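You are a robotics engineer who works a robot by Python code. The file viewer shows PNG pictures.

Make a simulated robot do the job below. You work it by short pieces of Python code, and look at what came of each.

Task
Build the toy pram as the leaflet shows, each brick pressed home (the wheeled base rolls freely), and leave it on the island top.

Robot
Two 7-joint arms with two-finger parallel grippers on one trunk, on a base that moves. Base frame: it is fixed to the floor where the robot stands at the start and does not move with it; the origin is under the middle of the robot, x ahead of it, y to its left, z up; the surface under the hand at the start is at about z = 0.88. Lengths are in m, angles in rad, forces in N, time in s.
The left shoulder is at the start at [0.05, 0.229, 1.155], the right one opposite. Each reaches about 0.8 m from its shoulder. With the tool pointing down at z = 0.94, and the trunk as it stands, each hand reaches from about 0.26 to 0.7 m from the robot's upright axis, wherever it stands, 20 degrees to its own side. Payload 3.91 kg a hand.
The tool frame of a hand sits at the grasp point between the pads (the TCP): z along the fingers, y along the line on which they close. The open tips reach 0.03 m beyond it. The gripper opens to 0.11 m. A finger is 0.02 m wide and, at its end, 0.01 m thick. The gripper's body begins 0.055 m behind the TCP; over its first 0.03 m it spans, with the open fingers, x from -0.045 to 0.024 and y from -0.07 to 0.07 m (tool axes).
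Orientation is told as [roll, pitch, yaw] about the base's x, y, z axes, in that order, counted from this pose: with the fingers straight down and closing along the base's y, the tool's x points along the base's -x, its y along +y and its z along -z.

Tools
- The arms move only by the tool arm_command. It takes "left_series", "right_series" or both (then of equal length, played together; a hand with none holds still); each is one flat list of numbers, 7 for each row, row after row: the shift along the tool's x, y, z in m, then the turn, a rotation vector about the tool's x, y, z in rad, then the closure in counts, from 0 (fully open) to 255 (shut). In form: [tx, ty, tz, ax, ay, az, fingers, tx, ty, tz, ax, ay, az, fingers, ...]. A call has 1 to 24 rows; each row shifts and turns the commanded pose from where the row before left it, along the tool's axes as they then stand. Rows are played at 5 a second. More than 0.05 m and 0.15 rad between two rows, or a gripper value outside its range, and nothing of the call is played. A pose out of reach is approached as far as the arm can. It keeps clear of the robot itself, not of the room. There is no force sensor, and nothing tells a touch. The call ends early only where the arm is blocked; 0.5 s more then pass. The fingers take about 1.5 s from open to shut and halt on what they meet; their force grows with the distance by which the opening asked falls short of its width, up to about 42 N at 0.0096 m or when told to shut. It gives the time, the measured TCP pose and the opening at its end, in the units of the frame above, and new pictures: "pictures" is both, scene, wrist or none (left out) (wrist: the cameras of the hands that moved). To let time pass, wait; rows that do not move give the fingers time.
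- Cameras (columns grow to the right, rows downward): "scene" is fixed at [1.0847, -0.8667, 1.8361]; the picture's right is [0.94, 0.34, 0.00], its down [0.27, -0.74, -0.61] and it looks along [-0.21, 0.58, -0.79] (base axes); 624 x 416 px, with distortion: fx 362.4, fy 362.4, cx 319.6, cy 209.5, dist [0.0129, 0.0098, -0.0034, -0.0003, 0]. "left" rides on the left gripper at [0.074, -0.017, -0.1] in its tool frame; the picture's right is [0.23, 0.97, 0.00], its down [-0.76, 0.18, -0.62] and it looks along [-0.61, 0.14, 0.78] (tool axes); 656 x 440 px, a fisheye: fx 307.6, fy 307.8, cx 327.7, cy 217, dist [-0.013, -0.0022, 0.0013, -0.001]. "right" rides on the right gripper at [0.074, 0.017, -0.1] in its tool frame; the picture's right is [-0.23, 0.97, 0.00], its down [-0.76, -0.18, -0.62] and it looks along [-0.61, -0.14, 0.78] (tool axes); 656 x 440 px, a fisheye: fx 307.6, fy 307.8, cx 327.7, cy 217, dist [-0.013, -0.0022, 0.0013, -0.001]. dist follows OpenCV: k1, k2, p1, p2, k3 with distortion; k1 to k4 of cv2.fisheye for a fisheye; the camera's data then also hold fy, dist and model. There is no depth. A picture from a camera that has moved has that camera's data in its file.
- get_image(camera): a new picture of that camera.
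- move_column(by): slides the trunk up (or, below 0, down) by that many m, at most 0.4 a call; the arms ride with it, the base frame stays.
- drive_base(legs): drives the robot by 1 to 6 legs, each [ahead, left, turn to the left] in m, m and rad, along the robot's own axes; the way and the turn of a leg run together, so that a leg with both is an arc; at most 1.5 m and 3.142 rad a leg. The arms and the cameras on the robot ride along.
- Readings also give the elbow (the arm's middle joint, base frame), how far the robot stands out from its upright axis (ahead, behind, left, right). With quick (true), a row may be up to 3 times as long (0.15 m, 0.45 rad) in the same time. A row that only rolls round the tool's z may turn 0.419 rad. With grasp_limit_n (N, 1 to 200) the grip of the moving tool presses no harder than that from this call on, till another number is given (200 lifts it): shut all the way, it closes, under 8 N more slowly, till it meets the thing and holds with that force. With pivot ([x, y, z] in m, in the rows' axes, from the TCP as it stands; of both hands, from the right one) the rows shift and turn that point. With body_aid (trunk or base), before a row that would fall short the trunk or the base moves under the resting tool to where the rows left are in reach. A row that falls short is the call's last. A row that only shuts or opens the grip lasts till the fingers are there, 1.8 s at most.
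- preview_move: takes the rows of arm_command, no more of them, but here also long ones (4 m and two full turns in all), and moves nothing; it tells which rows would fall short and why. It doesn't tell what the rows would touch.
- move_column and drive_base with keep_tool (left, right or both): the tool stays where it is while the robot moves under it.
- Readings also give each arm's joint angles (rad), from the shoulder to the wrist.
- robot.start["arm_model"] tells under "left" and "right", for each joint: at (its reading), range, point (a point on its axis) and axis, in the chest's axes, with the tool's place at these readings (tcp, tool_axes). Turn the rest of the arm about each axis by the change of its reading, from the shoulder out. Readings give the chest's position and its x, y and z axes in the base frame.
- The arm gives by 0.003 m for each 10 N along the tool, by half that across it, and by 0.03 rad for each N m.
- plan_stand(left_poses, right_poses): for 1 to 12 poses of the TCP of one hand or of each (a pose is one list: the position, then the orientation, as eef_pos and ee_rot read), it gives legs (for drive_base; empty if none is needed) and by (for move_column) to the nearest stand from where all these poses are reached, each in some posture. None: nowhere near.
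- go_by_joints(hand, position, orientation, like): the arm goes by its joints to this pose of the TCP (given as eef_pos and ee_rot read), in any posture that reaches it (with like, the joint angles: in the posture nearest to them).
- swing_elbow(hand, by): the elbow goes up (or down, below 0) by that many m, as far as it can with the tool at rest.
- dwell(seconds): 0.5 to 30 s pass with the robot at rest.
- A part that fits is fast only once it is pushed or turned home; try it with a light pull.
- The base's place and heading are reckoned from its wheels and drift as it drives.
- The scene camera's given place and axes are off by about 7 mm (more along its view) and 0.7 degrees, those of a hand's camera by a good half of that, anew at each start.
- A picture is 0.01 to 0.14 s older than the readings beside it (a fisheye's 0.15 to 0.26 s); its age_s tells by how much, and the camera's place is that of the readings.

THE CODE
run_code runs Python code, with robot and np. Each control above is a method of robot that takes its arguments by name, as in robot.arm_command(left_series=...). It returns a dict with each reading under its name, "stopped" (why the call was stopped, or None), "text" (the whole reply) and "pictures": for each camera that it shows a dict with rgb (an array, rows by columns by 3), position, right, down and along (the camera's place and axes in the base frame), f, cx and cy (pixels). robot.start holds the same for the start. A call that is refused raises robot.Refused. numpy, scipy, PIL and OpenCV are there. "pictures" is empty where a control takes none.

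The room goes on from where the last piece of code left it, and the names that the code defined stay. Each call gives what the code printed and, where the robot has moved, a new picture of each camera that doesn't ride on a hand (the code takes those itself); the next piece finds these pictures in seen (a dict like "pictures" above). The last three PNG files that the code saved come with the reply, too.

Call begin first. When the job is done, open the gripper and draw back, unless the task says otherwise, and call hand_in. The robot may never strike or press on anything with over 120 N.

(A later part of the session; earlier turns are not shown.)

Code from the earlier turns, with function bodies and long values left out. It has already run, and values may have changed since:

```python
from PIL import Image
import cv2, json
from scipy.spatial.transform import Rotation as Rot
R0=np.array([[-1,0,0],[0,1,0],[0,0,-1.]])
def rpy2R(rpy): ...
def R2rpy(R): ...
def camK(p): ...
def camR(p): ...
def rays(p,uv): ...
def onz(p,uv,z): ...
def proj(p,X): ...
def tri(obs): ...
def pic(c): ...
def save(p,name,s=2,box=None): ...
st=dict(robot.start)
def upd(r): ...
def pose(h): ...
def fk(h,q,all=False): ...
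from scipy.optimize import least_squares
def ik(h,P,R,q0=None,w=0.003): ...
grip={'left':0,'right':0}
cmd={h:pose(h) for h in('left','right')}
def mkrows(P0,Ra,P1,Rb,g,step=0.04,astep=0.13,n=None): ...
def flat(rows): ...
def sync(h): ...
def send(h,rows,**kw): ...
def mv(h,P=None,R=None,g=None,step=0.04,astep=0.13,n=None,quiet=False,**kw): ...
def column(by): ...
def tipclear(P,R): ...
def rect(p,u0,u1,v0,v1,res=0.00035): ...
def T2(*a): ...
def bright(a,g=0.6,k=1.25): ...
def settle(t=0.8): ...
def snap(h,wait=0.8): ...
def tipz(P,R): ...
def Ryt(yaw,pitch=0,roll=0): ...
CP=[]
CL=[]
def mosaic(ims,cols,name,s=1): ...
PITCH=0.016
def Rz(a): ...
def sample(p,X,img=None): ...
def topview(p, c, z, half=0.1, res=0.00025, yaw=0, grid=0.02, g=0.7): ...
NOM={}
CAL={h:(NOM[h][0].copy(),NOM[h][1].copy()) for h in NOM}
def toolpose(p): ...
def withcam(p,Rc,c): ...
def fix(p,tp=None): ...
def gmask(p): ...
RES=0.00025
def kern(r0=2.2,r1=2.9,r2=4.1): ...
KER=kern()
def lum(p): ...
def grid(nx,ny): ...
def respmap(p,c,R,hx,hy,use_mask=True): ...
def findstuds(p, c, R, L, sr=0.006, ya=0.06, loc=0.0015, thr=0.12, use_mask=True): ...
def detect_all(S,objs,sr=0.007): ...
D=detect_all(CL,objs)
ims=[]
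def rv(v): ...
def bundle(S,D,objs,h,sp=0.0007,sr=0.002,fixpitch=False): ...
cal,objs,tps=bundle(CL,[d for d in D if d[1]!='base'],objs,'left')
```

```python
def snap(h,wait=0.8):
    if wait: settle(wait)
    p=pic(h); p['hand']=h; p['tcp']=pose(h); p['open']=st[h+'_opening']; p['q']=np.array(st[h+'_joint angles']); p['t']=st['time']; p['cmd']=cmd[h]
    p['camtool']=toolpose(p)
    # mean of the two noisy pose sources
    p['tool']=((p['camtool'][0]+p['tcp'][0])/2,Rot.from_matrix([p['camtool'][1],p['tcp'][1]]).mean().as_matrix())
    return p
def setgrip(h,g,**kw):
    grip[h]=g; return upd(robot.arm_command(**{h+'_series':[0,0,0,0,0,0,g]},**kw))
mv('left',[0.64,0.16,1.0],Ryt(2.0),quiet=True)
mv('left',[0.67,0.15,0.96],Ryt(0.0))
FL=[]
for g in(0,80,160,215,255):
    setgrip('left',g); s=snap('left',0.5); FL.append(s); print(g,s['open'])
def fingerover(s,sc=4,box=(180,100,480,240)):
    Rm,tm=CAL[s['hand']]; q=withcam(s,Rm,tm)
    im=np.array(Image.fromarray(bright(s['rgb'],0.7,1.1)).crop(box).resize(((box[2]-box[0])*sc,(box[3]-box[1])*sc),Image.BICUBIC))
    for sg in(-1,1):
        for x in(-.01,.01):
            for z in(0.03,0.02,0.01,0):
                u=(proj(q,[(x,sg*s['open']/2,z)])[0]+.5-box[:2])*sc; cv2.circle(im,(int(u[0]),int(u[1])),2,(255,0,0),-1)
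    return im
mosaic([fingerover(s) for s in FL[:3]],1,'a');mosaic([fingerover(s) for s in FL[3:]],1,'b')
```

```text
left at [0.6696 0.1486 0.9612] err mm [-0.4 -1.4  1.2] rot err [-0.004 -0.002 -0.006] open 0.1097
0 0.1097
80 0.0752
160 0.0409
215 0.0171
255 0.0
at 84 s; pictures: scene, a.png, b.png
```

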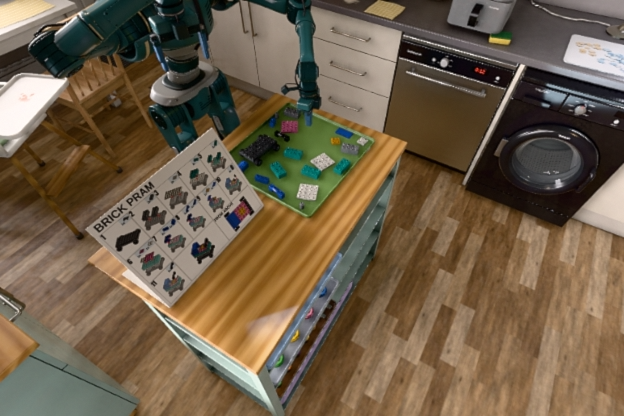

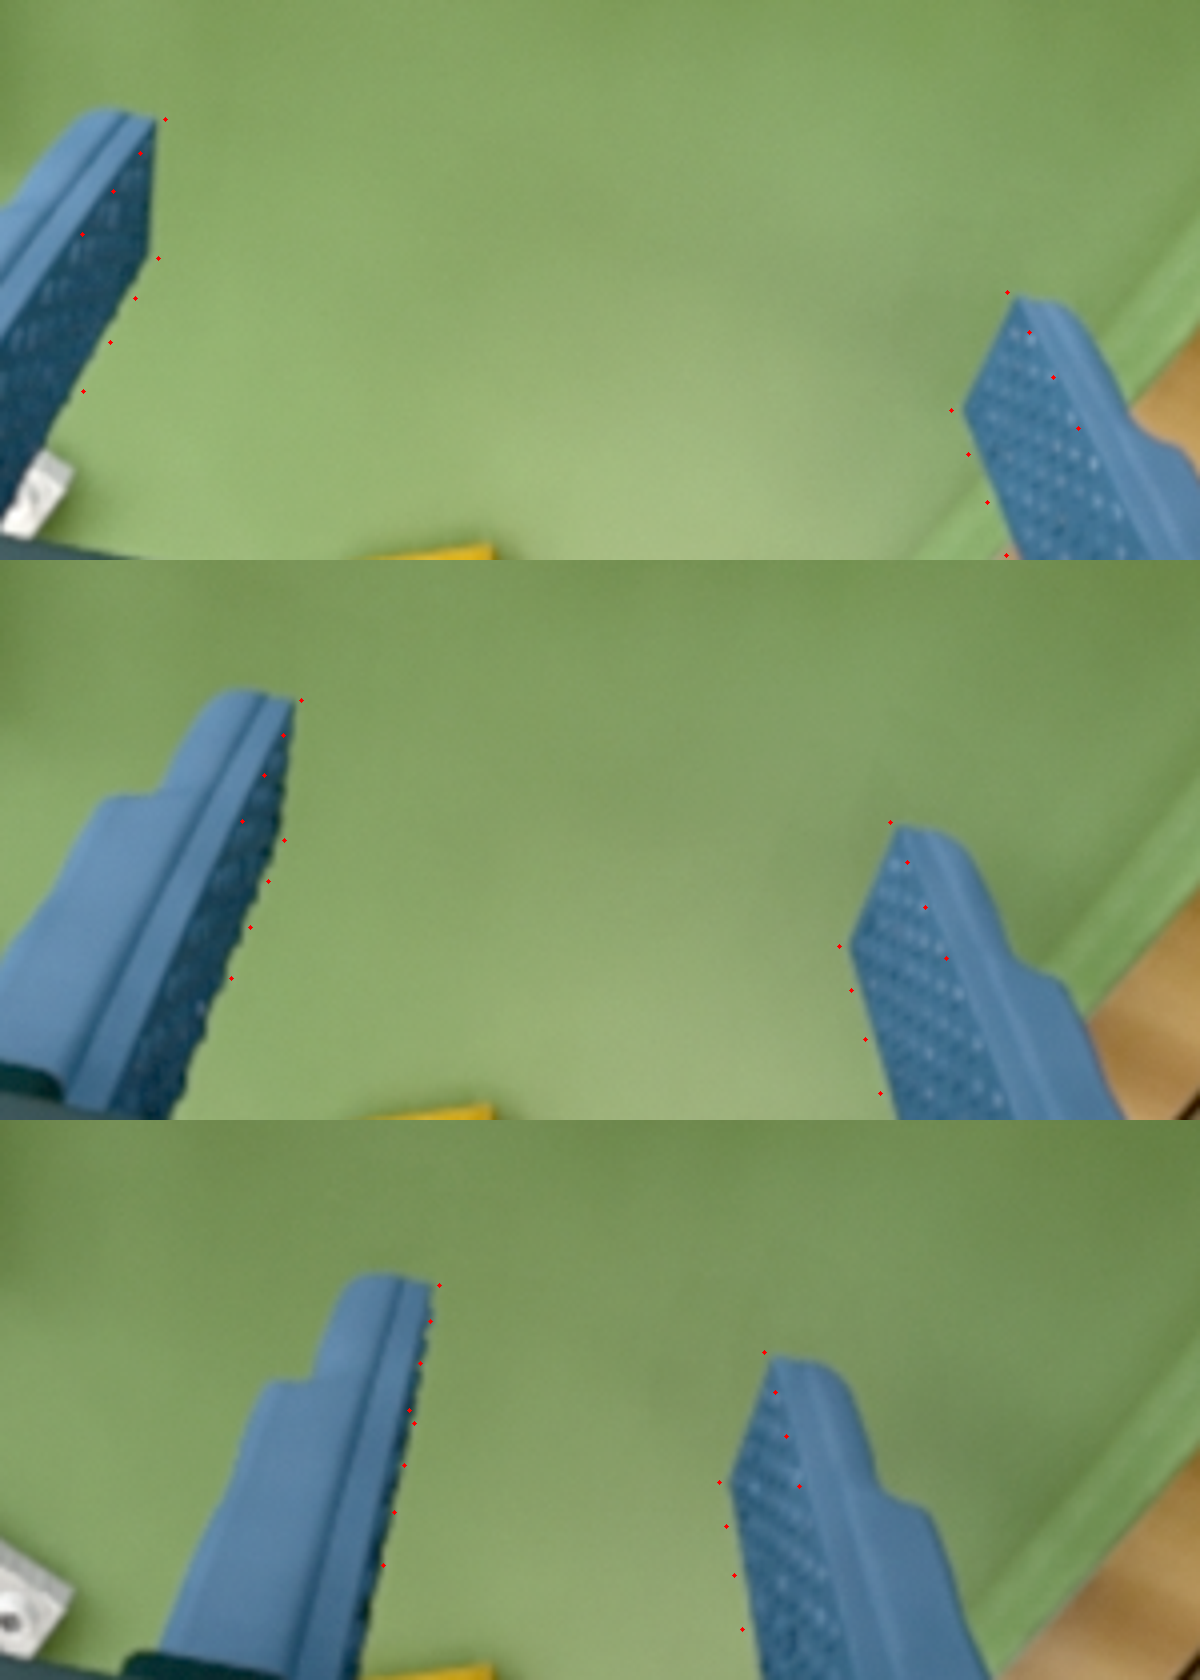

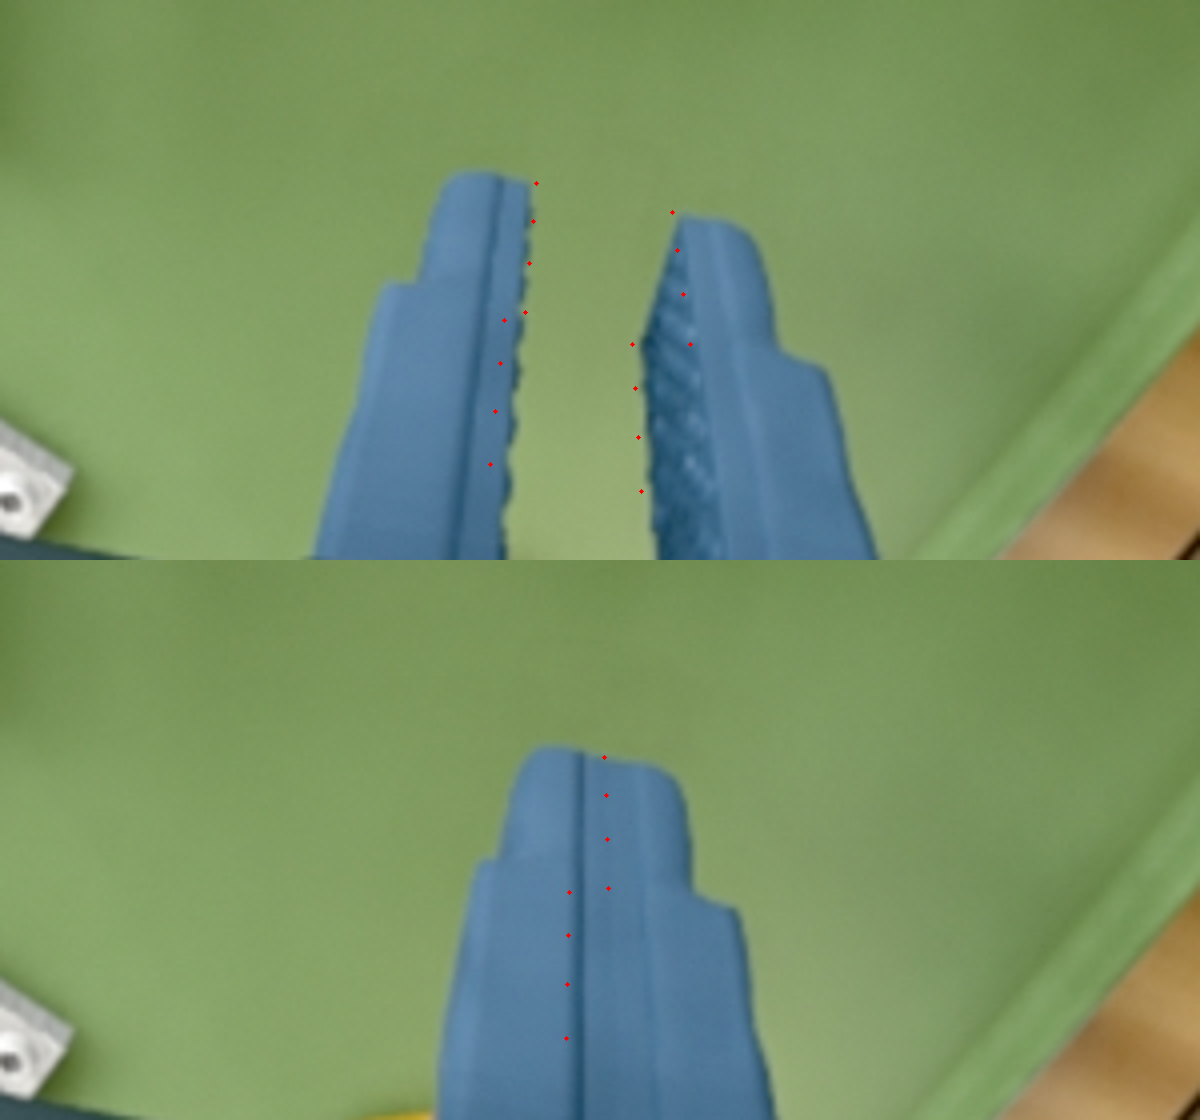

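```python
FC={'left':[(0.1097,-1,.01,156,120),(0.1097,-1,-.01,149,256),(0.1097,1,.01,1017,296),(0.1097,1,-.01,963,410),(0.0752,-1,.01,294,141),(0.0752,1,.01,899,266),(0.0752,1,-.01,850,386),(0.0409,-1,.01,432,165),(0.0409,1,.01,772,237),(0.0409,1,-.01,730,362),(0.0171,-1,.01,529,183),(0.0171,1,.01,680,215),(0.0171,1,-.01,642,343)]}
FBOX={'left':(180,100),'right':(176,100)}
def bundle(S,D,objs,h,sp=0.0005,sr=0.001,fixpitch=True):
    names=[k for k in objs if any(d[1]==k for d in D)]
    x0=np.r_[np.zeros(6),1.0,np.concatenate([np.r_[objs[k][0],objs[k][1]] for k in names]),np.zeros(6*len(S)),0.0008,0]
    no=7+4*len(names); Rm0,tm0=CAL[h]; fc=np.array(FC.get(h,[]))
    def unp(x):
        Rm=rv(x[3:6])@Rm0; tm=tm0+x[:3]; tps=[(s['tool'][0]+x[no+6*i:no+6*i+3],rv(x[no+6*i+3:no+6*i+6])@s['tool'][1]) for i,s in enumerate(S)]
        return Rm,tm,tps
    def fr(x,Rm,tm):
        if not len(fc): return np.zeros(0)
        X=np.c_[fc[:,2]*(1+x[-1]),fc[:,1]*(fc[:,0]/2+x[-2]),np.full(len(fc),0.03)]
        return (proj(withcam(S[0],Rm,tm),X)-(fc[:,3:]/4+FBOX[h]-.5)).ravel()
    def f(x,raw=False):
        Rm,tm,tps=unp(x); r=[]
        for vi,k,o in D:
            P,R=tps[vi]; q=withcam(S[vi],R@Rm,P+R@tm); j=7+4*names.index(k)
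            X=grid(*objs[k][2:])[o[:,0].astype(int)]*x[6]@Rz(x[j+3]).T+x[j:j+3]
            r.append((proj(q,X)-o[:,1:3]).ravel())
        if raw: return r
        r=np.concatenate(r)/0.15; r=np.sign(r)*np.sqrt(2*1.5**2*(np.sqrt(1+(r/1.5)**2)-1))
        d=x[no:-2].reshape(-1,6)
        return np.r_[r,(d[:,:3]/sp).ravel(),(d[:,3:]/sr).ravel(),(x[6]-1)*(1e5 if fixpitch else 1),fr(x,Rm,tm)/0.5,(x[-2]-.0008)/.002,x[-1]/.1]
    s=least_squares(f,x0,x_scale=0.001,max_nfev=25); x=s.x
    cov=np.linalg.inv(s.jac.T@s.jac); sd=np.sqrt(np.diag(cov))
    Rm,tm,tps=unp(x); rr=f(x,True)
    print('mount',tm,'d mm',(tm-NOM[h][1])*1000,'sd',sd[:3]*1000,'rot',Rot.from_matrix(Rm@NOM[h][0].T).as_rotvec(),sd[3:6]); print('pitch',x[6]*PITCH*1000,sd[6]*16,'pad',x[-2:],fr(x,Rm,tm).round(1))
    o2=dict(objs)
    for i,k in enumerate(names):
        j=7+4*i; o2[k]=(x[j:j+3],x[j+3],*objs[k][2:]); e=np.concatenate([r for r,d in zip(rr,D) if d[1]==k]); print(k,x[j:j+4],'n',len(e)//2,'med px',np.median(abs(e)).round(3),'rms',np.sqrt((e**2).mean()).round(3))
    return (Rm,tm),o2,tps
for s in CL:
    s['camtool']=toolpose(s); s['tool']=((s['camtool'][0]+s['tcp'][0])/2,Rot.from_matrix([s['camtool'][1],s['tcp'][1]]).mean().as_matrix())
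Dn=[d for d in D if d[1]!='base']
cal,objs,tps=bundle(CL,Dn,objs,'left',fixpitch=False)
cal,objs,tps=bundle(CL,Dn,objs,'left')
CAL['left']=cal
print(np.std([t[0]-s['tool'][0] for s,t in zip(CL,tps)],0),np.std([t[0]-s['tcp'][0] for s,t in zip(CL,tps)],0),np.std([t[0]-s['camtool'][0] for s,t in zip(CL,tps)],0))
```

```text
mount [ 0.0734 -0.0171 -0.1044] d mm [-0.287   0.2372 -4.7966] sd [0.2494 0.1585 0.4305] rot [-0.0058 -0.0022  0.0009] [0.0005 0.0005 0.0015]
pitch 15.971425046059432 0.04618450023389825 pad [ 0.0009 -0.0372] [ 0.2 -0.   0.2 -0.2 -0.1 -0.1 -0.2  0.1 -0.4  0.   0.1 -0.  -0.2  0.1 -0.1  0.2  0.3 -0.2 -0.2 -0.1  0.   0.3  0.2  0.1 -0.   0.3]
pink [0.5825 0.1579 0.8949 0.3798] n 240 med px 0.084 rms 0.133
grey1 [ 0.5642  0.2349  0.9077 -0.0919] n 78 med px 0.082 rms 0.148
teal1 [0.6574 0.0168 0.9079 0.0366] n 53 med px 0.054 rms 0.085
b12 [0.5135 0.1508 0.9077 0.0996] n 24 med px 0.101 rms 0.143
mount [ 0.0735 -0.0171 -0.1046] d mm [-0.1638  0.2143 -5.0157] sd [0.15   0.1542 0.2452] rot [-0.0058 -0.0022  0.0009] [0.0005 0.0005 0.0015]
pitch 15.999999659840718 0.0001599990426258941 pad [ 0.0009 -0.0355] [ 0.2 -0.   0.3 -0.2 -0.2 -0.1 -0.3  0.1 -0.4  0.1  0.1 -0.  -0.2  0.1 -0.1  0.1  0.3 -0.2 -0.2 -0.1 -0.1  0.3  0.3  0.2  0.   0.3]
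pink [0.5825 0.1579 0.8948 0.3797] n 240 med px 0.084 rms 0.133
grey1 [ 0.5641  0.235   0.9076 -0.0919] n 78 med px 0.082 rms 0.148
teal1 [0.6575 0.0166 0.9078 0.0366] n 53 med px 0.054 rms 0.086
b12 [0.5133 0.1508 0.9076 0.0996] n 24 med px 0.101 rms 0.143
[0.0003 0.0003 0.0005] [0.0004 0.0004 0.0005] [0.0006 0.0006 0.0008]
at 84 s; pictures: none, as the robot has not moved
```

```python
def fitpose(q,c,R,L,o,mode='xyzy',ztol=None,tilt=None):
    # fit object's pose to detections o (index,u,v); mode: xyy | xyzy | full
    X0=L[o[:,0].astype(int)]
    def unp(x): return c+x[:3],rv(x[3:6])@R
    wz=1/(ztol if ztol else (1e-6 if mode=='xyy' else 1.0)); wt=1/(tilt if tilt else (1.0 if mode=='full' else 1e-6))
    n=R[:,2]
    def f(x):
        cc,RR=unp(x); r=(proj(q,X0@RR.T+cc)-o[:,1:3]).ravel()/0.15
        r=np.sign(r)*np.sqrt(2*1.5**2*(np.sqrt(1+(r/1.5)**2)-1))
        return np.r_[r,x[:3]@n*wz,x[3:6]@R[:,0]*wt,x[3:6]@R[:,1]*wt,x[3:6]@n*(1 if len(o)>1 else 1e4)]
    s=least_squares(f,np.zeros(6),x_scale=0.001); cc,RR=unp(s.x)
    e=np.linalg.norm(proj(q,X0@RR.T+cc)-o[:,1:3],axis=1)
    return cc,RR,e
def locate(q,c,R,L,sr=0.006,ya=0.06,**kw):
    o=findstuds(q,np.array(c),R,L,sr=sr,ya=ya)
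    if len(o)<1: return None
    cc,RR,e=fitpose(q,np.array(c),R,L,o,**kw)
    o2=findstuds(q,cc,RR,L,sr=0.001,ya=0)
    if len(o2)>=1:
        o=o2; cc,RR,e=fitpose(q,np.array(c),R,L,o,**kw)
        if (e>0.8).any() and (e<0.8).sum()>=3:
            o=o[e<0.8]; cc,RR,e=fitpose(q,np.array(c),R,L,o,**kw)
    return cc,RR,o,e
setgrip('left',0)
c,yaw=objs['pink'][:2]
P0=c+[0,0,0.055]; R=Rz(0.0)@R0
mv('left',P0,R)
seq=[(0,0,0)]+[(0.3,0,0)]*4+[(-0.3,0,0)]*4+[(0,0.3,0)]*4+[(0,-0.3,0)]*4+[(0,0,-3)]*3+[(0,0,3)]*3
Pc=P0.copy()
for d in seq:
    Pc=Pc+np.array(d)/1000; mv('left',Pc,R,quiet=True); s=snap('left',0.5)
    q=fix(s,(Pc,R)); cc,RR,o,e=locate(q,c,Rz(yaw),grid(4,4))
    print(d,'cmd',np.round((Pc-P0)*1000,1),'true-cmd',np.round((c-cc)*1000,2),'yaw',round((yaw-np.arctan2(RR[1,0],RR[0,0]))*1000,1),'read-cmd',np.round((s['tcp'][0]-Pc)*1000,1),np.round((s['camtool'][0]-Pc)*1000,1),len(o),np.median(e).round(2))
```

```text
left at [0.5805 0.1566 0.9496] err mm [-2.  -1.3 -0.2] rot err [-0.004 -0.004 -0.   ] open 0.1093
(0, 0, 0) cmd [0. 0. 0.] true-cmd [-1.61 -1.57 -0.52] yaw 0.6 read-cmd [-1.6 -1.6 -0.2] [-2.2 -0.4 -0.5] 16 0.14
(0.3, 0, 0) cmd [0.3 0.  0. ] true-cmd [-1.87 -1.58 -0.53] yaw 0.3 read-cmd [-1.9 -1.7 -0.1] [-2.5 -0.4 -0.5] 16 0.18
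(0.3, 0, 0) cmd [0.6 0.  0. ] true-cmd [-1.72 -0.37 -0.31] yaw 0.4 read-cmd [-2.  -1.5 -0.4] [-2.4 -0.7 -0.1] 16 0.17
(0.3, 0, 0) cmd [0.9 0.  0. ] true-cmd [-0.77 -0.99 -0.15] yaw 0.3 read-cmd [-0.7 -1.3 -0.9] [-1.1 -0.1  0.2] 16 0.15
(0.3, 0, 0) cmd [1.2 0.  0. ] true-cmd [-0.99 -0.92  0.74] yaw 0.2 read-cmd [-0.1 -1.4 -0.2] [-2.  -0.1 -0.5] 16 0.1
(-0.3, 0, 0) cmd [0.9 0.  0. ] true-cmd [-0.69 -0.94  0.72] yaw 0.4 read-cmd [ 0.2 -1.4 -0.2] [-1.7 -0.1 -0.6] 16 0.11
(-0.3, 0, 0) cmd [0.6 0.  0. ] true-cmd [-0.46 -0.96  0.79] yaw 0.3 read-cmd [ 0.5 -1.4 -0.2] [-1.4 -0.2 -0.6] 16 0.1
(-0.3, 0, 0) cmd [0.3 0.  0. ] true-cmd [-0.49 -0.06  0.57] yaw -0.2 read-cmd [-0.   1.3  0.3] [-0.5  1.9  0.9] 16 0.18
(-0.3, 0, 0) cmd [0. 0. 0.] true-cmd [-0.16 -0.01  0.69] yaw 0.5 read-cmd [0.3 1.3 0.3] [-0.1  1.9  0.9] 16 0.17
(0, 0.3, 0) cmd [0.  0.3 0. ] true-cmd [-0.14 -0.34  0.58] yaw 0.0 read-cmd [0.3 1.  0.3] [-0.1  1.5  0.9] 16 0.14
(0, 0.3, 0) cmd [0.  0.6 0. ] true-cmd [-0.17 -0.64  0.69] yaw 0.1 read-cmd [0.3 0.7 0.3] [-0.1  1.2  0.9] 16 0.13
(0, 0.3, 0) cmd [0.  0.9 0. ] true-cmd [-0.19 -0.93  0.72] yaw 0.4 read-cmd [0.3 0.4 0.3] [-0.1  1.   0.9] 16 0.13
(0, 0.3, 0) cmd [0.  1.2 0. ] true-cmd [-0.47 -0.31  0.52] yaw -0.1 read-cmd [-1.  -1.7  0.5] [-0.2 -0.1  1.1] 16 0.17
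(0, -0.3, 0) cmd [0.  0.9 0. ] true-cmd [-0.49 -0.03  0.54] yaw 0.4 read-cmd [-1.1 -1.5  0.5] [-0.2  0.2  1.1] 16 0.14
(0, -0.3, 0) cmd [0.  0.6 0. ] true-cmd [-0.66  0.25 -0.22] yaw 1.7 read-cmd [-1.2  0.9 -0.6] [-0.7  1.  -0.1] 16 0.2
(0, -0.3, 0) cmd [0.  0.3 0. ] true-cmd [-1.16 -0.81  0.54] yaw 0.2 read-cmd [-0.5 -2.5  0.4] [-2.   0.7  0. ] 16 0.16
(0, -0.3, 0) cmd [0. 0. 0.] true-cmd [-1.12 -0.41  0.43] yaw 1.1 read-cmd [-0.4 -2.1  0.4] [-2.   1.1  0. ] 16 0.19
(0, 0, -3) cmd [ 0.  0. -3.] true-cmd [-0.26 -0.07  0.45] yaw -0.7 read-cmd [ 0.4  0.4 -0.6] [ 0.1 -0.1 -0.3] 16 0.22
(0, 0, -3) cmd [ 0.  0. -6.] true-cmd [-0.35 -0.08  0.53] yaw 0.5 read-cmd [ 1.5 -0.6  0.9] [-1.   0.4  0.2] 16 0.13
(0, 0, -3) cmd [ 0.  0. -9.] true-cmd [-0.44 -0.12  0.41] yaw -1.0 read-cmd [ 0.2  0.4 -1. ] [-1.1  0.6  1.3] 16 0.11
(0, 0, 3) cmd [ 0.  0. -6.] true-cmd [-0.5  -0.14  1.38] yaw 0.2 read-cmd [-0.  0.  2.] [-0.8  0.6  0.1] 16 0.16
(0, 0, 3) cmd [ 0.  0. -3.] true-cmd [-0.42 -0.04  1.31] yaw 0.7 read-cmd [-0.1  0.8  2.2] [-1.5  0.2  1.4] 16 0.17
(0, 0, 3) cmd [0. 0. 0.] true-cmd [-0.52 -0.09  1.08] yaw -0.1 read-cmd [-0.4 -1.6  0.1] [-1.7  0.6  0.9] 16 0.19
at 108 s; pictures: scene
```

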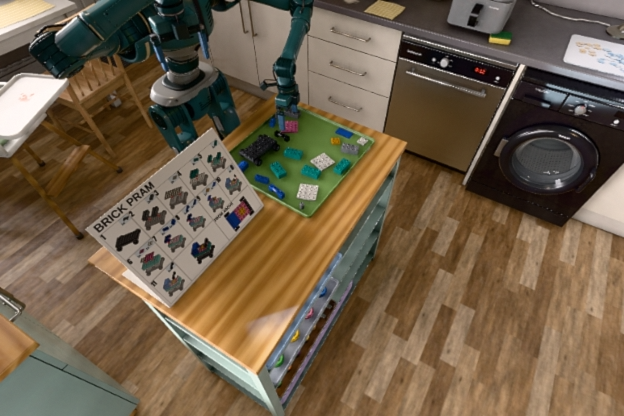

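```python
R=Ryt(3.0-np.pi*1.0+0.14)  # yaw 0
mv('left',[0.66,0.15,0.96],Ryt(0.0),quiet=True)
setgrip('left',250)
R=Ryt(1.45)
mv('left',[0.655,0.16,0.94],R)
for z in [0.925,0.921,0.918,0.916,0.914,0.912,0.910,0.908]:
    Pc=np.array([0.655,0.16,z]); r=mv('left',Pc,R,quiet=True,step=0.005); s=snap('left',0.5)
    q=fix(s,(Pc,R)); res=locate(q,c,Rz(yaw),grid(4,4),sr=0.007)
    print(z,'read',s['tcp'][0],s['camtool'][0],'vis',Pc+c-res[0],len(res[2]),np.median(res[3]).round(2))
    if r['stopped']: break
save(s,'a')
mv('left',[0.655,0.16,0.95],R)
```

```text
left at [0.6552 0.1587 0.9396] err mm [ 0.2 -1.3 -0.4] rot err [-0.002  0.     0.004] open 0.0018
0.925 read [0.6547 0.1583 0.9252] [0.6521 0.1596 0.9268] vis [0.6535 0.1588 0.9243] 16 0.1
0.921 read [0.6529 0.1582 0.9194] [0.6523 0.1579 0.9204] vis [0.6534 0.1579 0.9202] 16 0.13
0.918 read [0.6553 0.1574 0.9177] [0.654  0.159  0.9173] vis [0.6544 0.158  0.9174] 16 0.1
0.916 read [0.6548 0.1589 0.9147] [0.6543 0.1582 0.9151] vis [0.6541 0.1591 0.9153] 16 0.14
0.914 read [0.6548 0.1587 0.9144] [0.6535 0.1593 0.9161] vis [0.6542 0.1589 0.9152] 16 0.11
0.912 read [0.6548 0.1587 0.9144] [0.6535 0.1594 0.9162] vis [0.6542 0.1589 0.9151] 16 0.11
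0.91 read [0.6548 0.1587 0.9144] [0.6534 0.1593 0.9162] vis [0.6542 0.1589 0.9151] 16 0.11
0.908 read [0.6548 0.1587 0.9144] [0.6534 0.1593 0.9162] vis [0.6542 0.1589 0.9151] 16 0.13
left at [0.6533 0.1579 0.948 ] err mm [-1.7 -2.1 -2. ] rot err [-0.002 -0.001  0.001] open 0.0018
at 123 s; pictures: scene, a.png
```

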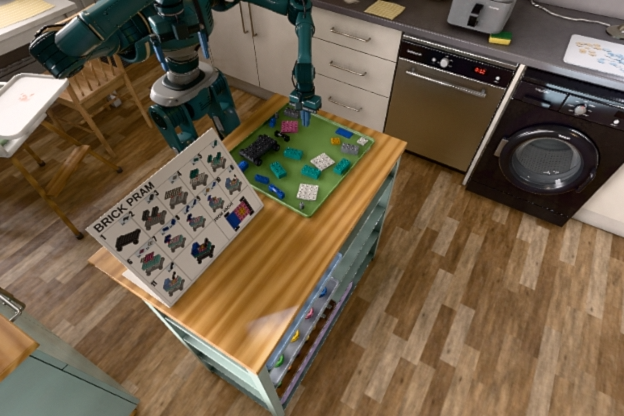

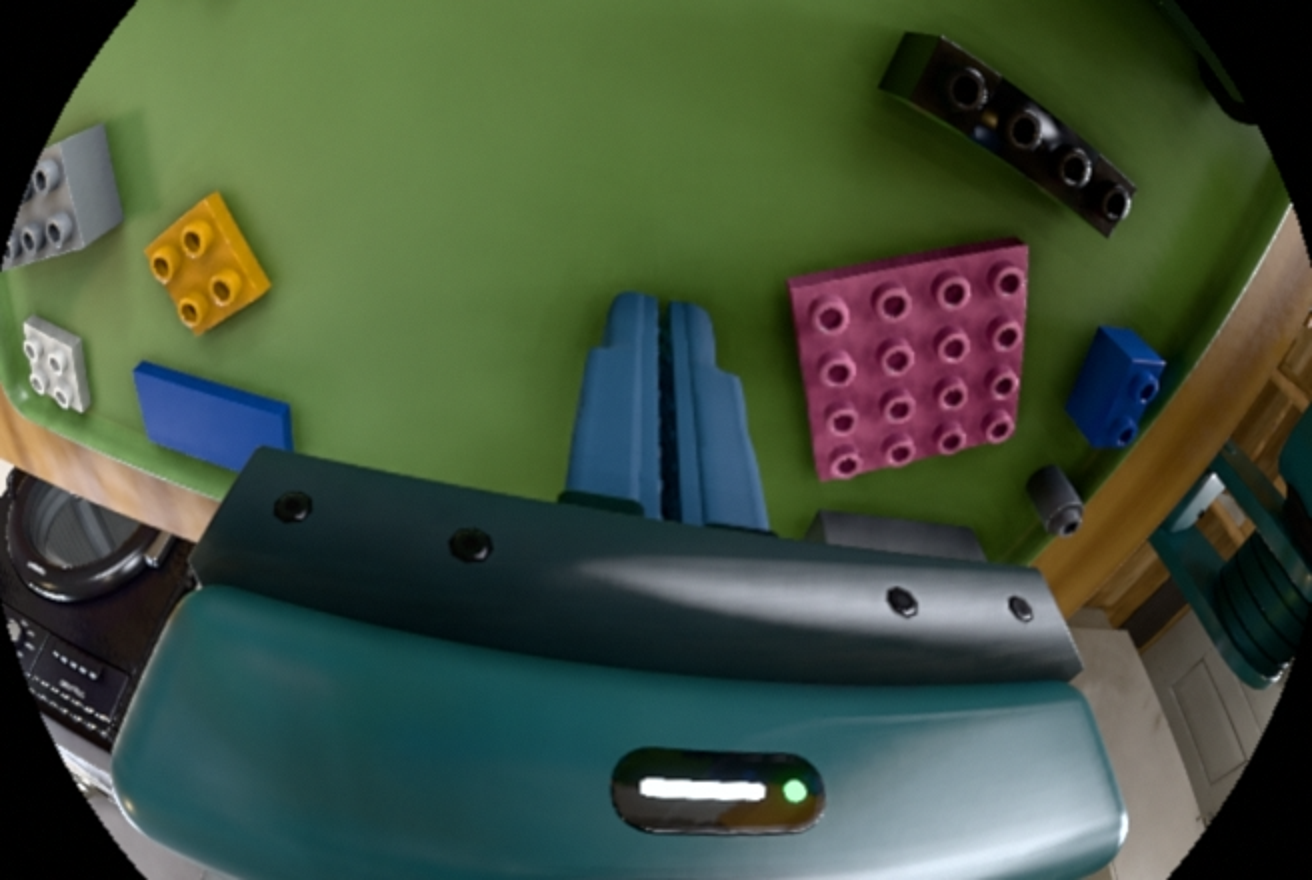

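```python
ZT=0.8851; HS=0.0033; HB=0.0192; HP=0.0064
setgrip('left',0)
SV=[]
for P,a in [([0.74,0.12,1.03],(0,0.15)),([0.70,0.0,1.03],(0,0.3)),([0.62,-0.04,1.05],(-0.3,0.2)),([0.52,-0.02,1.03],(-0.3,0))]:
    R=Ryt(a[0],-a[1]); print(ik('left',np.array(P),R)); mv('left',P,R); SV.append(snap('left'))
save(topview(fix(SV[0]),(0.78,0.08),ZT+0.01,0.16,0.0003,grid=0.04),'a',1)
save(topview(fix(SV[1]),(0.74,-0.08),ZT+0.02,0.16,0.0003,grid=0.04),'b',1)
save(topview(fix(SV[3]),(0.56,-0.06),ZT+0.02,0.16,0.0003,grid=0.04),'c',1)
```

```text
(array([ 1.5162,  0.1363, -1.6684,  0.9563, -1.6847,  1.376 , -2.1045]), np.float64(0.00012936374548807848))
left at [0.7398 0.1207 1.0298] err mm [-0.2  0.7 -0.2] rot err [-0.006 -0.003 -0.001] open 0.1098
(array([ 1.5158, -0.1918, -1.7244,  0.7815, -1.7914,  1.3211, -1.9182]), np.float64(2.6908347791932132e-05))
left at [ 0.6995 -0.0002  1.031 ] err mm [-0.5 -0.2  1. ] rot err [ 0.001 -0.003  0.004] open 0.1098
(array([ 1.5484, -0.2095, -1.6705,  0.9736, -1.7144,  1.3872, -2.0394]), np.float64(1.0325701429025435e-05))
left at [ 0.6182 -0.0375  1.051 ] err mm [-1.8  2.5  1. ] rot err [-0.007  0.001 -0.002] open 0.1098
(array([ 1.507 , -0.1442, -1.6637,  1.2767, -1.6072,  1.4726, -1.8211]), np.float64(2.4778378823482802e-05))
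left at [ 0.5217 -0.019   1.0317] err mm [1.7 1.  1.7] rot err [-0.003  0.001  0.002] open 0.1098
at 134 s; pictures: scene, a.png, b.png, c.png
```

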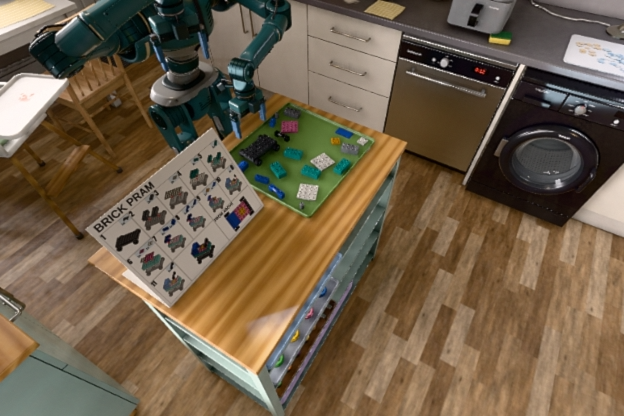

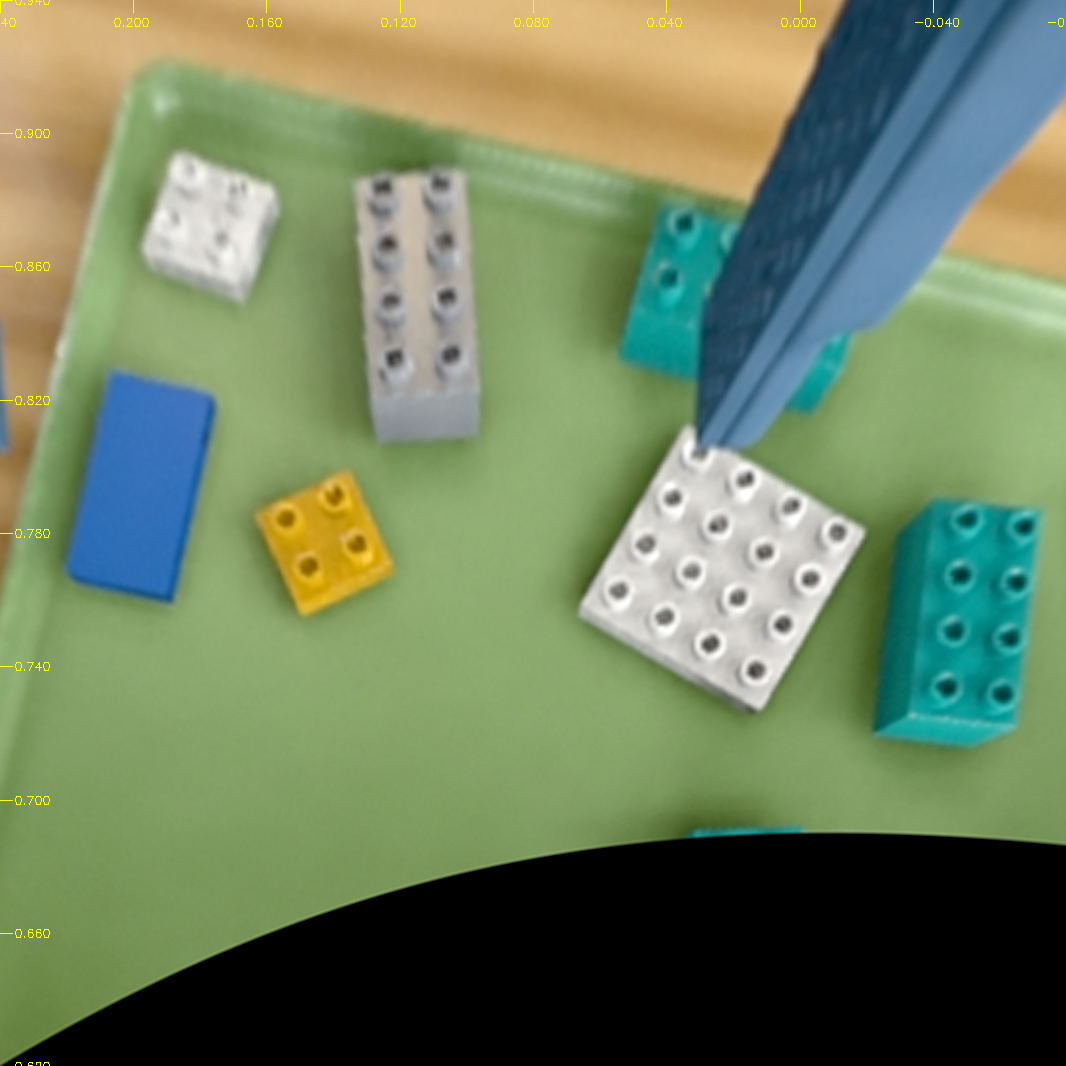

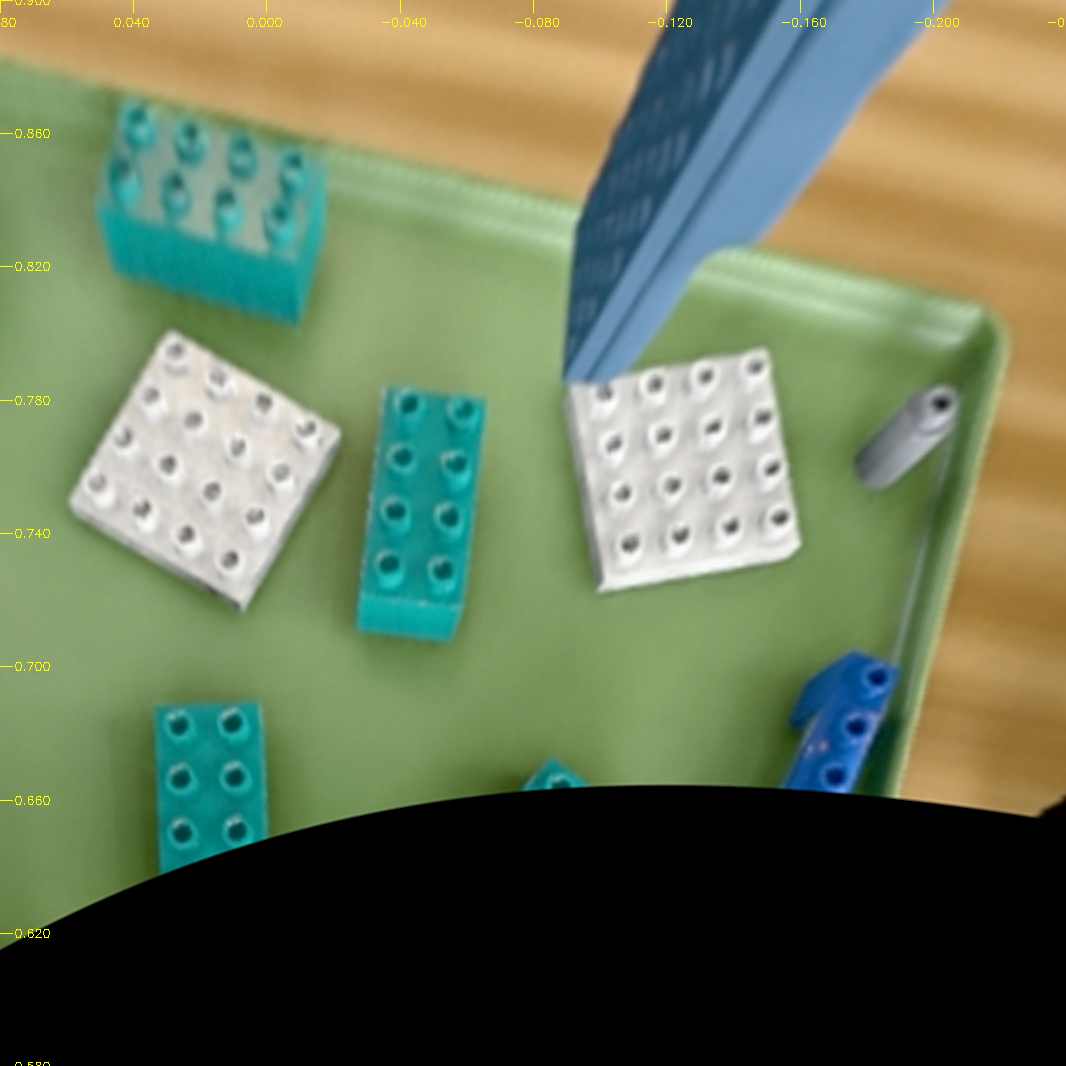

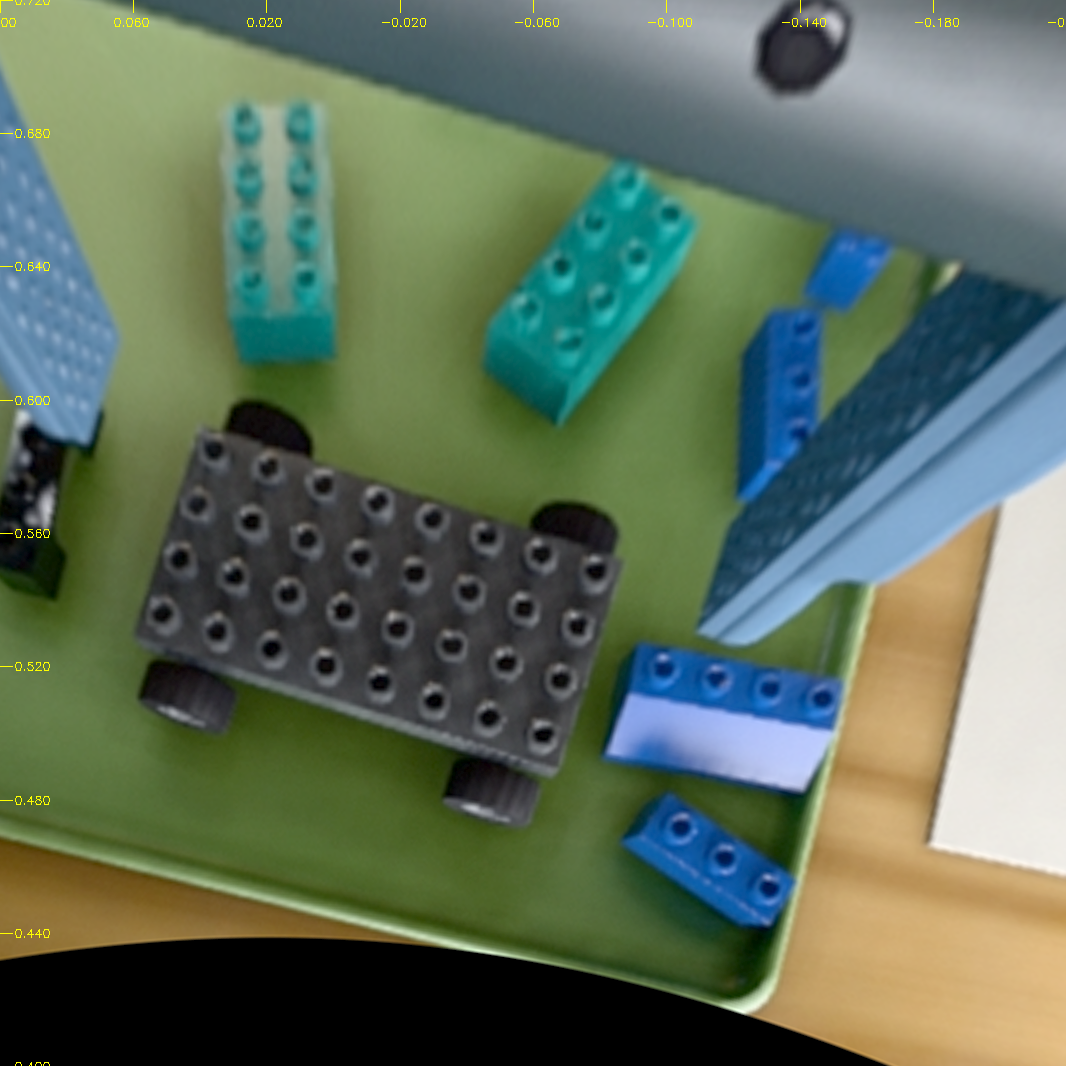

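```python
def part(nx,ny,h,studs=None):
    L=grid(nx,ny) if studs is None else studs
    L=L.copy(); L[:,2]=h+HS
    return dict(nx=nx,ny=ny,h=h,L=L)
PT={}
for k in('grey1','grey2','teal1','teal2','teal3','teal4'): PT[k]=part(4,2,HB)
for k in('pink','w1','w2'): PT[k]=part(4,4,HP)
for k in('w22','yellow'): PT[k]=part(2,2,HP)
PT['tile']=part(4,2,HP,np.zeros((0,3)));PT['b12']=part(2,1,HB)
for k in('b13a','b13b'): PT[k]=part(3,1,HB)
for k in('barch','karch'): PT[k]=part(4,1,HB)
PT['slope']=part(4,2,HB,grid(4,1)+[0,0.008,0])
for k in('r1','r2'): PT[k]=part(1,1,HB)
PT['base']=part(8,4,0.0288)
def tv2w(p,c,z,half,res,px,z2):
    n=int(2*half/res); X=np.array([c[0]+(n/2-px[1])*res,c[1]+(n/2-px[0])*res,z]); o=p['position']
    return o+(X-o)*(z2-o[2])/(z-o[2])
views={'a':(fix(SV[0]),(0.78,0.08),ZT+0.01),'b':(fix(SV[1]),(0.74,-0.08),ZT+0.02),'c':(fix(SV[3]),(0.56,-0.06),ZT+0.02)}
g0={'grey2':('a',(418,274),0.06),'w22':('a',(205,210),-0.29),'yellow':('a',(322,532),0.42),'w1':('a',(728,561),-0.53),'teal3':('b',(430,486),-0.13),'teal4':('b',(207,172),np.pi/2-0.27),'w2':('b',(692,455),0.17),'r2':('b',(940,403),0),'teal2':('c',(598,261),-0.67),'teal1':('c',(276,200),0.037),'b13b':('c',(801,380),-0.04),'b13a':('c',(724,858),np.pi/2-0.59),'base':('c',(379,592),np.pi/2-0.30),'slope':('c',(738,709),-np.pi/2-0.19)}
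def yawof(R): return np.arctan2(R[1,0],R[0,0])
for k,(v,px,yaw) in g0.items():
    q,c_,z=views[v]; o=PT[k]; X=tv2w(q,c_,z,0.16,0.0003,px,ZT+o['h']+HS); X[2]=ZT
    res=locate(q,X,Rz(yaw),o['L'],mode='xyzy' if k=='base' else 'xyy')
    if res is None: print(k,'none'); o['c'],o['R']=X,Rz(yaw); continue
    o['c'],o['R']=res[:2]; print(k,o['c'],round(yawof(o['R']),3),len(res[2]),np.median(res[3]).round(2),np.round((o['c']-X)*1000,1))
for k in('pink','grey1'):
    PT[k]['c']=np.r_[objs[k][0][:2],ZT];PT[k]['R']=Rz(objs[k][1])
PT['b12']['c']=np.r_[objs['b12'][0][:2],ZT];PT['b12']['R']=Rz(objs['b12'][1]+np.pi/2)
X=tv2w(*views['a'],0.16,0.0003,(143,483),ZT+HP);PT['tile']['c']=np.r_[X[:2],ZT];PT['tile']['R']=Rz(-0.21)
for k,X,yaw,s in(('karch',(0.579,0.088),-0.26,CL[14]),('r1',(0.511,0.197),0,CL[0]),('barch',(0.673,-0.163),-0.41,SV[2])):
    X=np.r_[X,ZT];res=locate(fix(s),X,Rz(yaw),PT[k]['L'],mode='xyy',sr=0.008); PT[k]['c'],PT[k]['R']=res[:2]; print(k,res[0],round(yawof(res[1]),3),len(res[2]),res[3].round(2))
def boxedges(o):
    a=o['nx']*PITCH/2-0.0001;b=o['ny']*PITCH/2-0.0001;h=o['h']
    C=[(-a,-b),(a,-b),(a,b),(-a,b)];E=[]
    for i in range(4):
        p,q=C[i],C[(i+1)%4]; E+=[((*p,0),(*q,0)),((*p,h),(*q,h)),((*p,0),(*p,h))]
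    return np.array(E)
def overlay(q,items,box=None,sc=2,g=0.7):
    box=box or (0,0,656,440)
    im=np.array(Image.fromarray(bright(q['rgb'],g,1.1)).crop(box).resize((int((box[2]-box[0])*sc),int((box[3]-box[1])*sc)),Image.BICUBIC))
    def px(X): return (((proj(q,X)+.5-box[:2])*sc-.5)*16).round().astype(np.int32)
    for o,c,R,col in items:
        for e in boxedges(o):
            X=(e[0]+np.linspace(0,1,8)[:,None]*(e[1]-e[0]))@R.T+c
            if ((X-q['position'])@q['along']>0.01).all(): cv2.polylines(im,[px(X)],False,col,1,cv2.LINE_AA,4)
        if len(o['L']):
            for u in px(o['L']@R.T+c): cv2.circle(im,(int(u[0]),int(u[1])),20,col,-1,cv2.LINE_AA,4)
    return im
allit=lambda:[(o,o['c'],o['R'],(255,255,0)) for o in PT.values()]
save(overlay(fix(SV[2]),allit(),(0,0,656,300)),'a',1);save(overlay(fix(CL[5]),allit(),(0,0,656,300)),'b',1);save(overlay(fix(SV[0]),allit(),(0,0,656,300)),'c',1)
```

```text
grey2 [0.8472 0.114  0.8851] 0.063 8 0.24 [0.8 0.1 0. ]
w22 [0.8783 0.1786 0.8851] -0.31 2 0.21 [ 1.1  0.2 -0. ]
yellow [0.7805 0.1433 0.8851] 0.432 4 0.1 [ 0.1 -0.1  0. ]
w1 [0.7715 0.0213 0.8851] -0.529 15 0.12 [-0.2 -0.1 -0. ]
teal3 [ 0.7516 -0.0477  0.8851] -0.127 8 0.2 [-0.6  1.   0. ]
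teal4 [0.8473 0.0167 0.8851] 1.29 7 0.22 [ 2.1 -0.7  0. ]
w2 [ 0.7714 -0.1337  0.8851] 0.171 15 0.2 [-0.4 -0.4 -0. ]
r2 [ 0.7765 -0.2002  0.8851] 0.0 1 0.0 [-0.3 -0.4  0. ]
teal2 [ 0.6391 -0.0793  0.8851] -0.644 6 0.19 [-0.3 -0.5  0. ]
teal1 [0.6583 0.0167 0.8851] 0.049 6 0.41 [ 0.7 -0.1  0. ]
b13b [ 0.6038 -0.1393  0.8851] -0.023 2 0.14 [-0.3 -0.3 -0. ]
b13a [ 0.4621 -0.1166  0.8851] 0.968 3 0.13 [-0.3 -0.4 -0. ]
base [ 0.5355 -0.0139  0.8884] 1.262 32 0.11 [-1.7 -0.1  3.3]
slope [ 0.5059 -0.1205  0.8851] -1.754 4 0.11 [-0.6 -0.2 -0. ]
karch [0.5793 0.0914 0.8851] -0.274 4 [0.09 0.44 0.18 0.17]
Traceback (most recent call last):
  File "code27", line 32, in <module>
    X=np.r_[X,ZT];res=locate(fix(s),X,Rz(yaw),PT[k]['L'],mode='xyy',sr=0.008); PT[k]['c'],PT[k]['R']=res[:2]; print(k,res[0],round(yawof(res[1]),3),len(res[2]),res[3].round(2))
                                                                                                     ~~~^^^^
TypeError: 'NoneType' object is not subscriptable
at 134 s; pictures: none, as the robot has not moved
```

```python
for k,X,yaw,s in(('r1',(0.511,0.197),0,CL[14]),('barch',(0.673,-0.163),-0.41,SV[2])):
    X=np.r_[X,ZT];res=locate(fix(s),X,Rz(yaw),PT[k]['L'],mode='xyy',sr=0.008)
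    if res is None: PT[k]['c'],PT[k]['R']=X,Rz(yaw); print(k,'none'); continue
    PT[k]['c'],PT[k]['R']=res[:2]; print(k,res[0],round(yawof(res[1]),3),len(res[2]),res[3].round(2))
PT['base']['h']=0.032; PT['base']['L'][:,2]=0.032+HS; PT['base']['c'][2]=ZT
def boxedges(o):
    a=o['nx']*PITCH/2-0.0001;b=o['ny']*PITCH/2-0.0001;h=o['h']
    C=[(-a,-b),(a,-b),(a,b),(-a,b)];E=[]
    for i in range(4):
        p,q=C[i],C[(i+1)%4]; E+=[((*p,0),(*q,0)),((*p,h),(*q,h)),((*p,0),(*p,h))]
    return np.array(E)
def overlay(q,items,box=None,sc=2,g=0.7):
    box=box or (0,0,656,440)
    im=np.array(Image.fromarray(bright(q['rgb'],g,1.1)).crop(box).resize((int((box[2]-box[0])*sc),int((box[3]-box[1])*sc)),Image.BICUBIC))
    def px(X): return (((proj(q,X)+.5-box[:2])*sc-.5)*16).round().astype(np.int32)
    for o,c,R,col in items:
        for e in boxedges(o):
            X=(e[0]+np.linspace(0,1,8)[:,None]*(e[1]-e[0]))@R.T+c
            if ((X-q['position'])@q['along']>0.01).all(): cv2.polylines(im,[px(X)],False,col,1,cv2.LINE_AA,4)
        if len(o['L']):
            for u in px(o['L']@R.T+c): cv2.circle(im,(int(u[0]),int(u[1])),20,col,-1,cv2.LINE_AA,4)
    return im
allit=lambda:[(o,o['c'],o['R'],(255,255,0)) for o in PT.values()]
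save(overlay(fix(SV[2]),allit(),(0,0,656,300)),'a',1);save(overlay(fix(CL[5]),allit(),(0,0,656,300)),'b',1);save(overlay(fix(SV[3]),allit(),(100,0,500,250),3.5),'c',1)
```

```text
r1 none
barch [ 0.6727 -0.1724  0.8851] -0.41 1 [0.]
at 134 s; pictures: a.png, b.png, c.png
```

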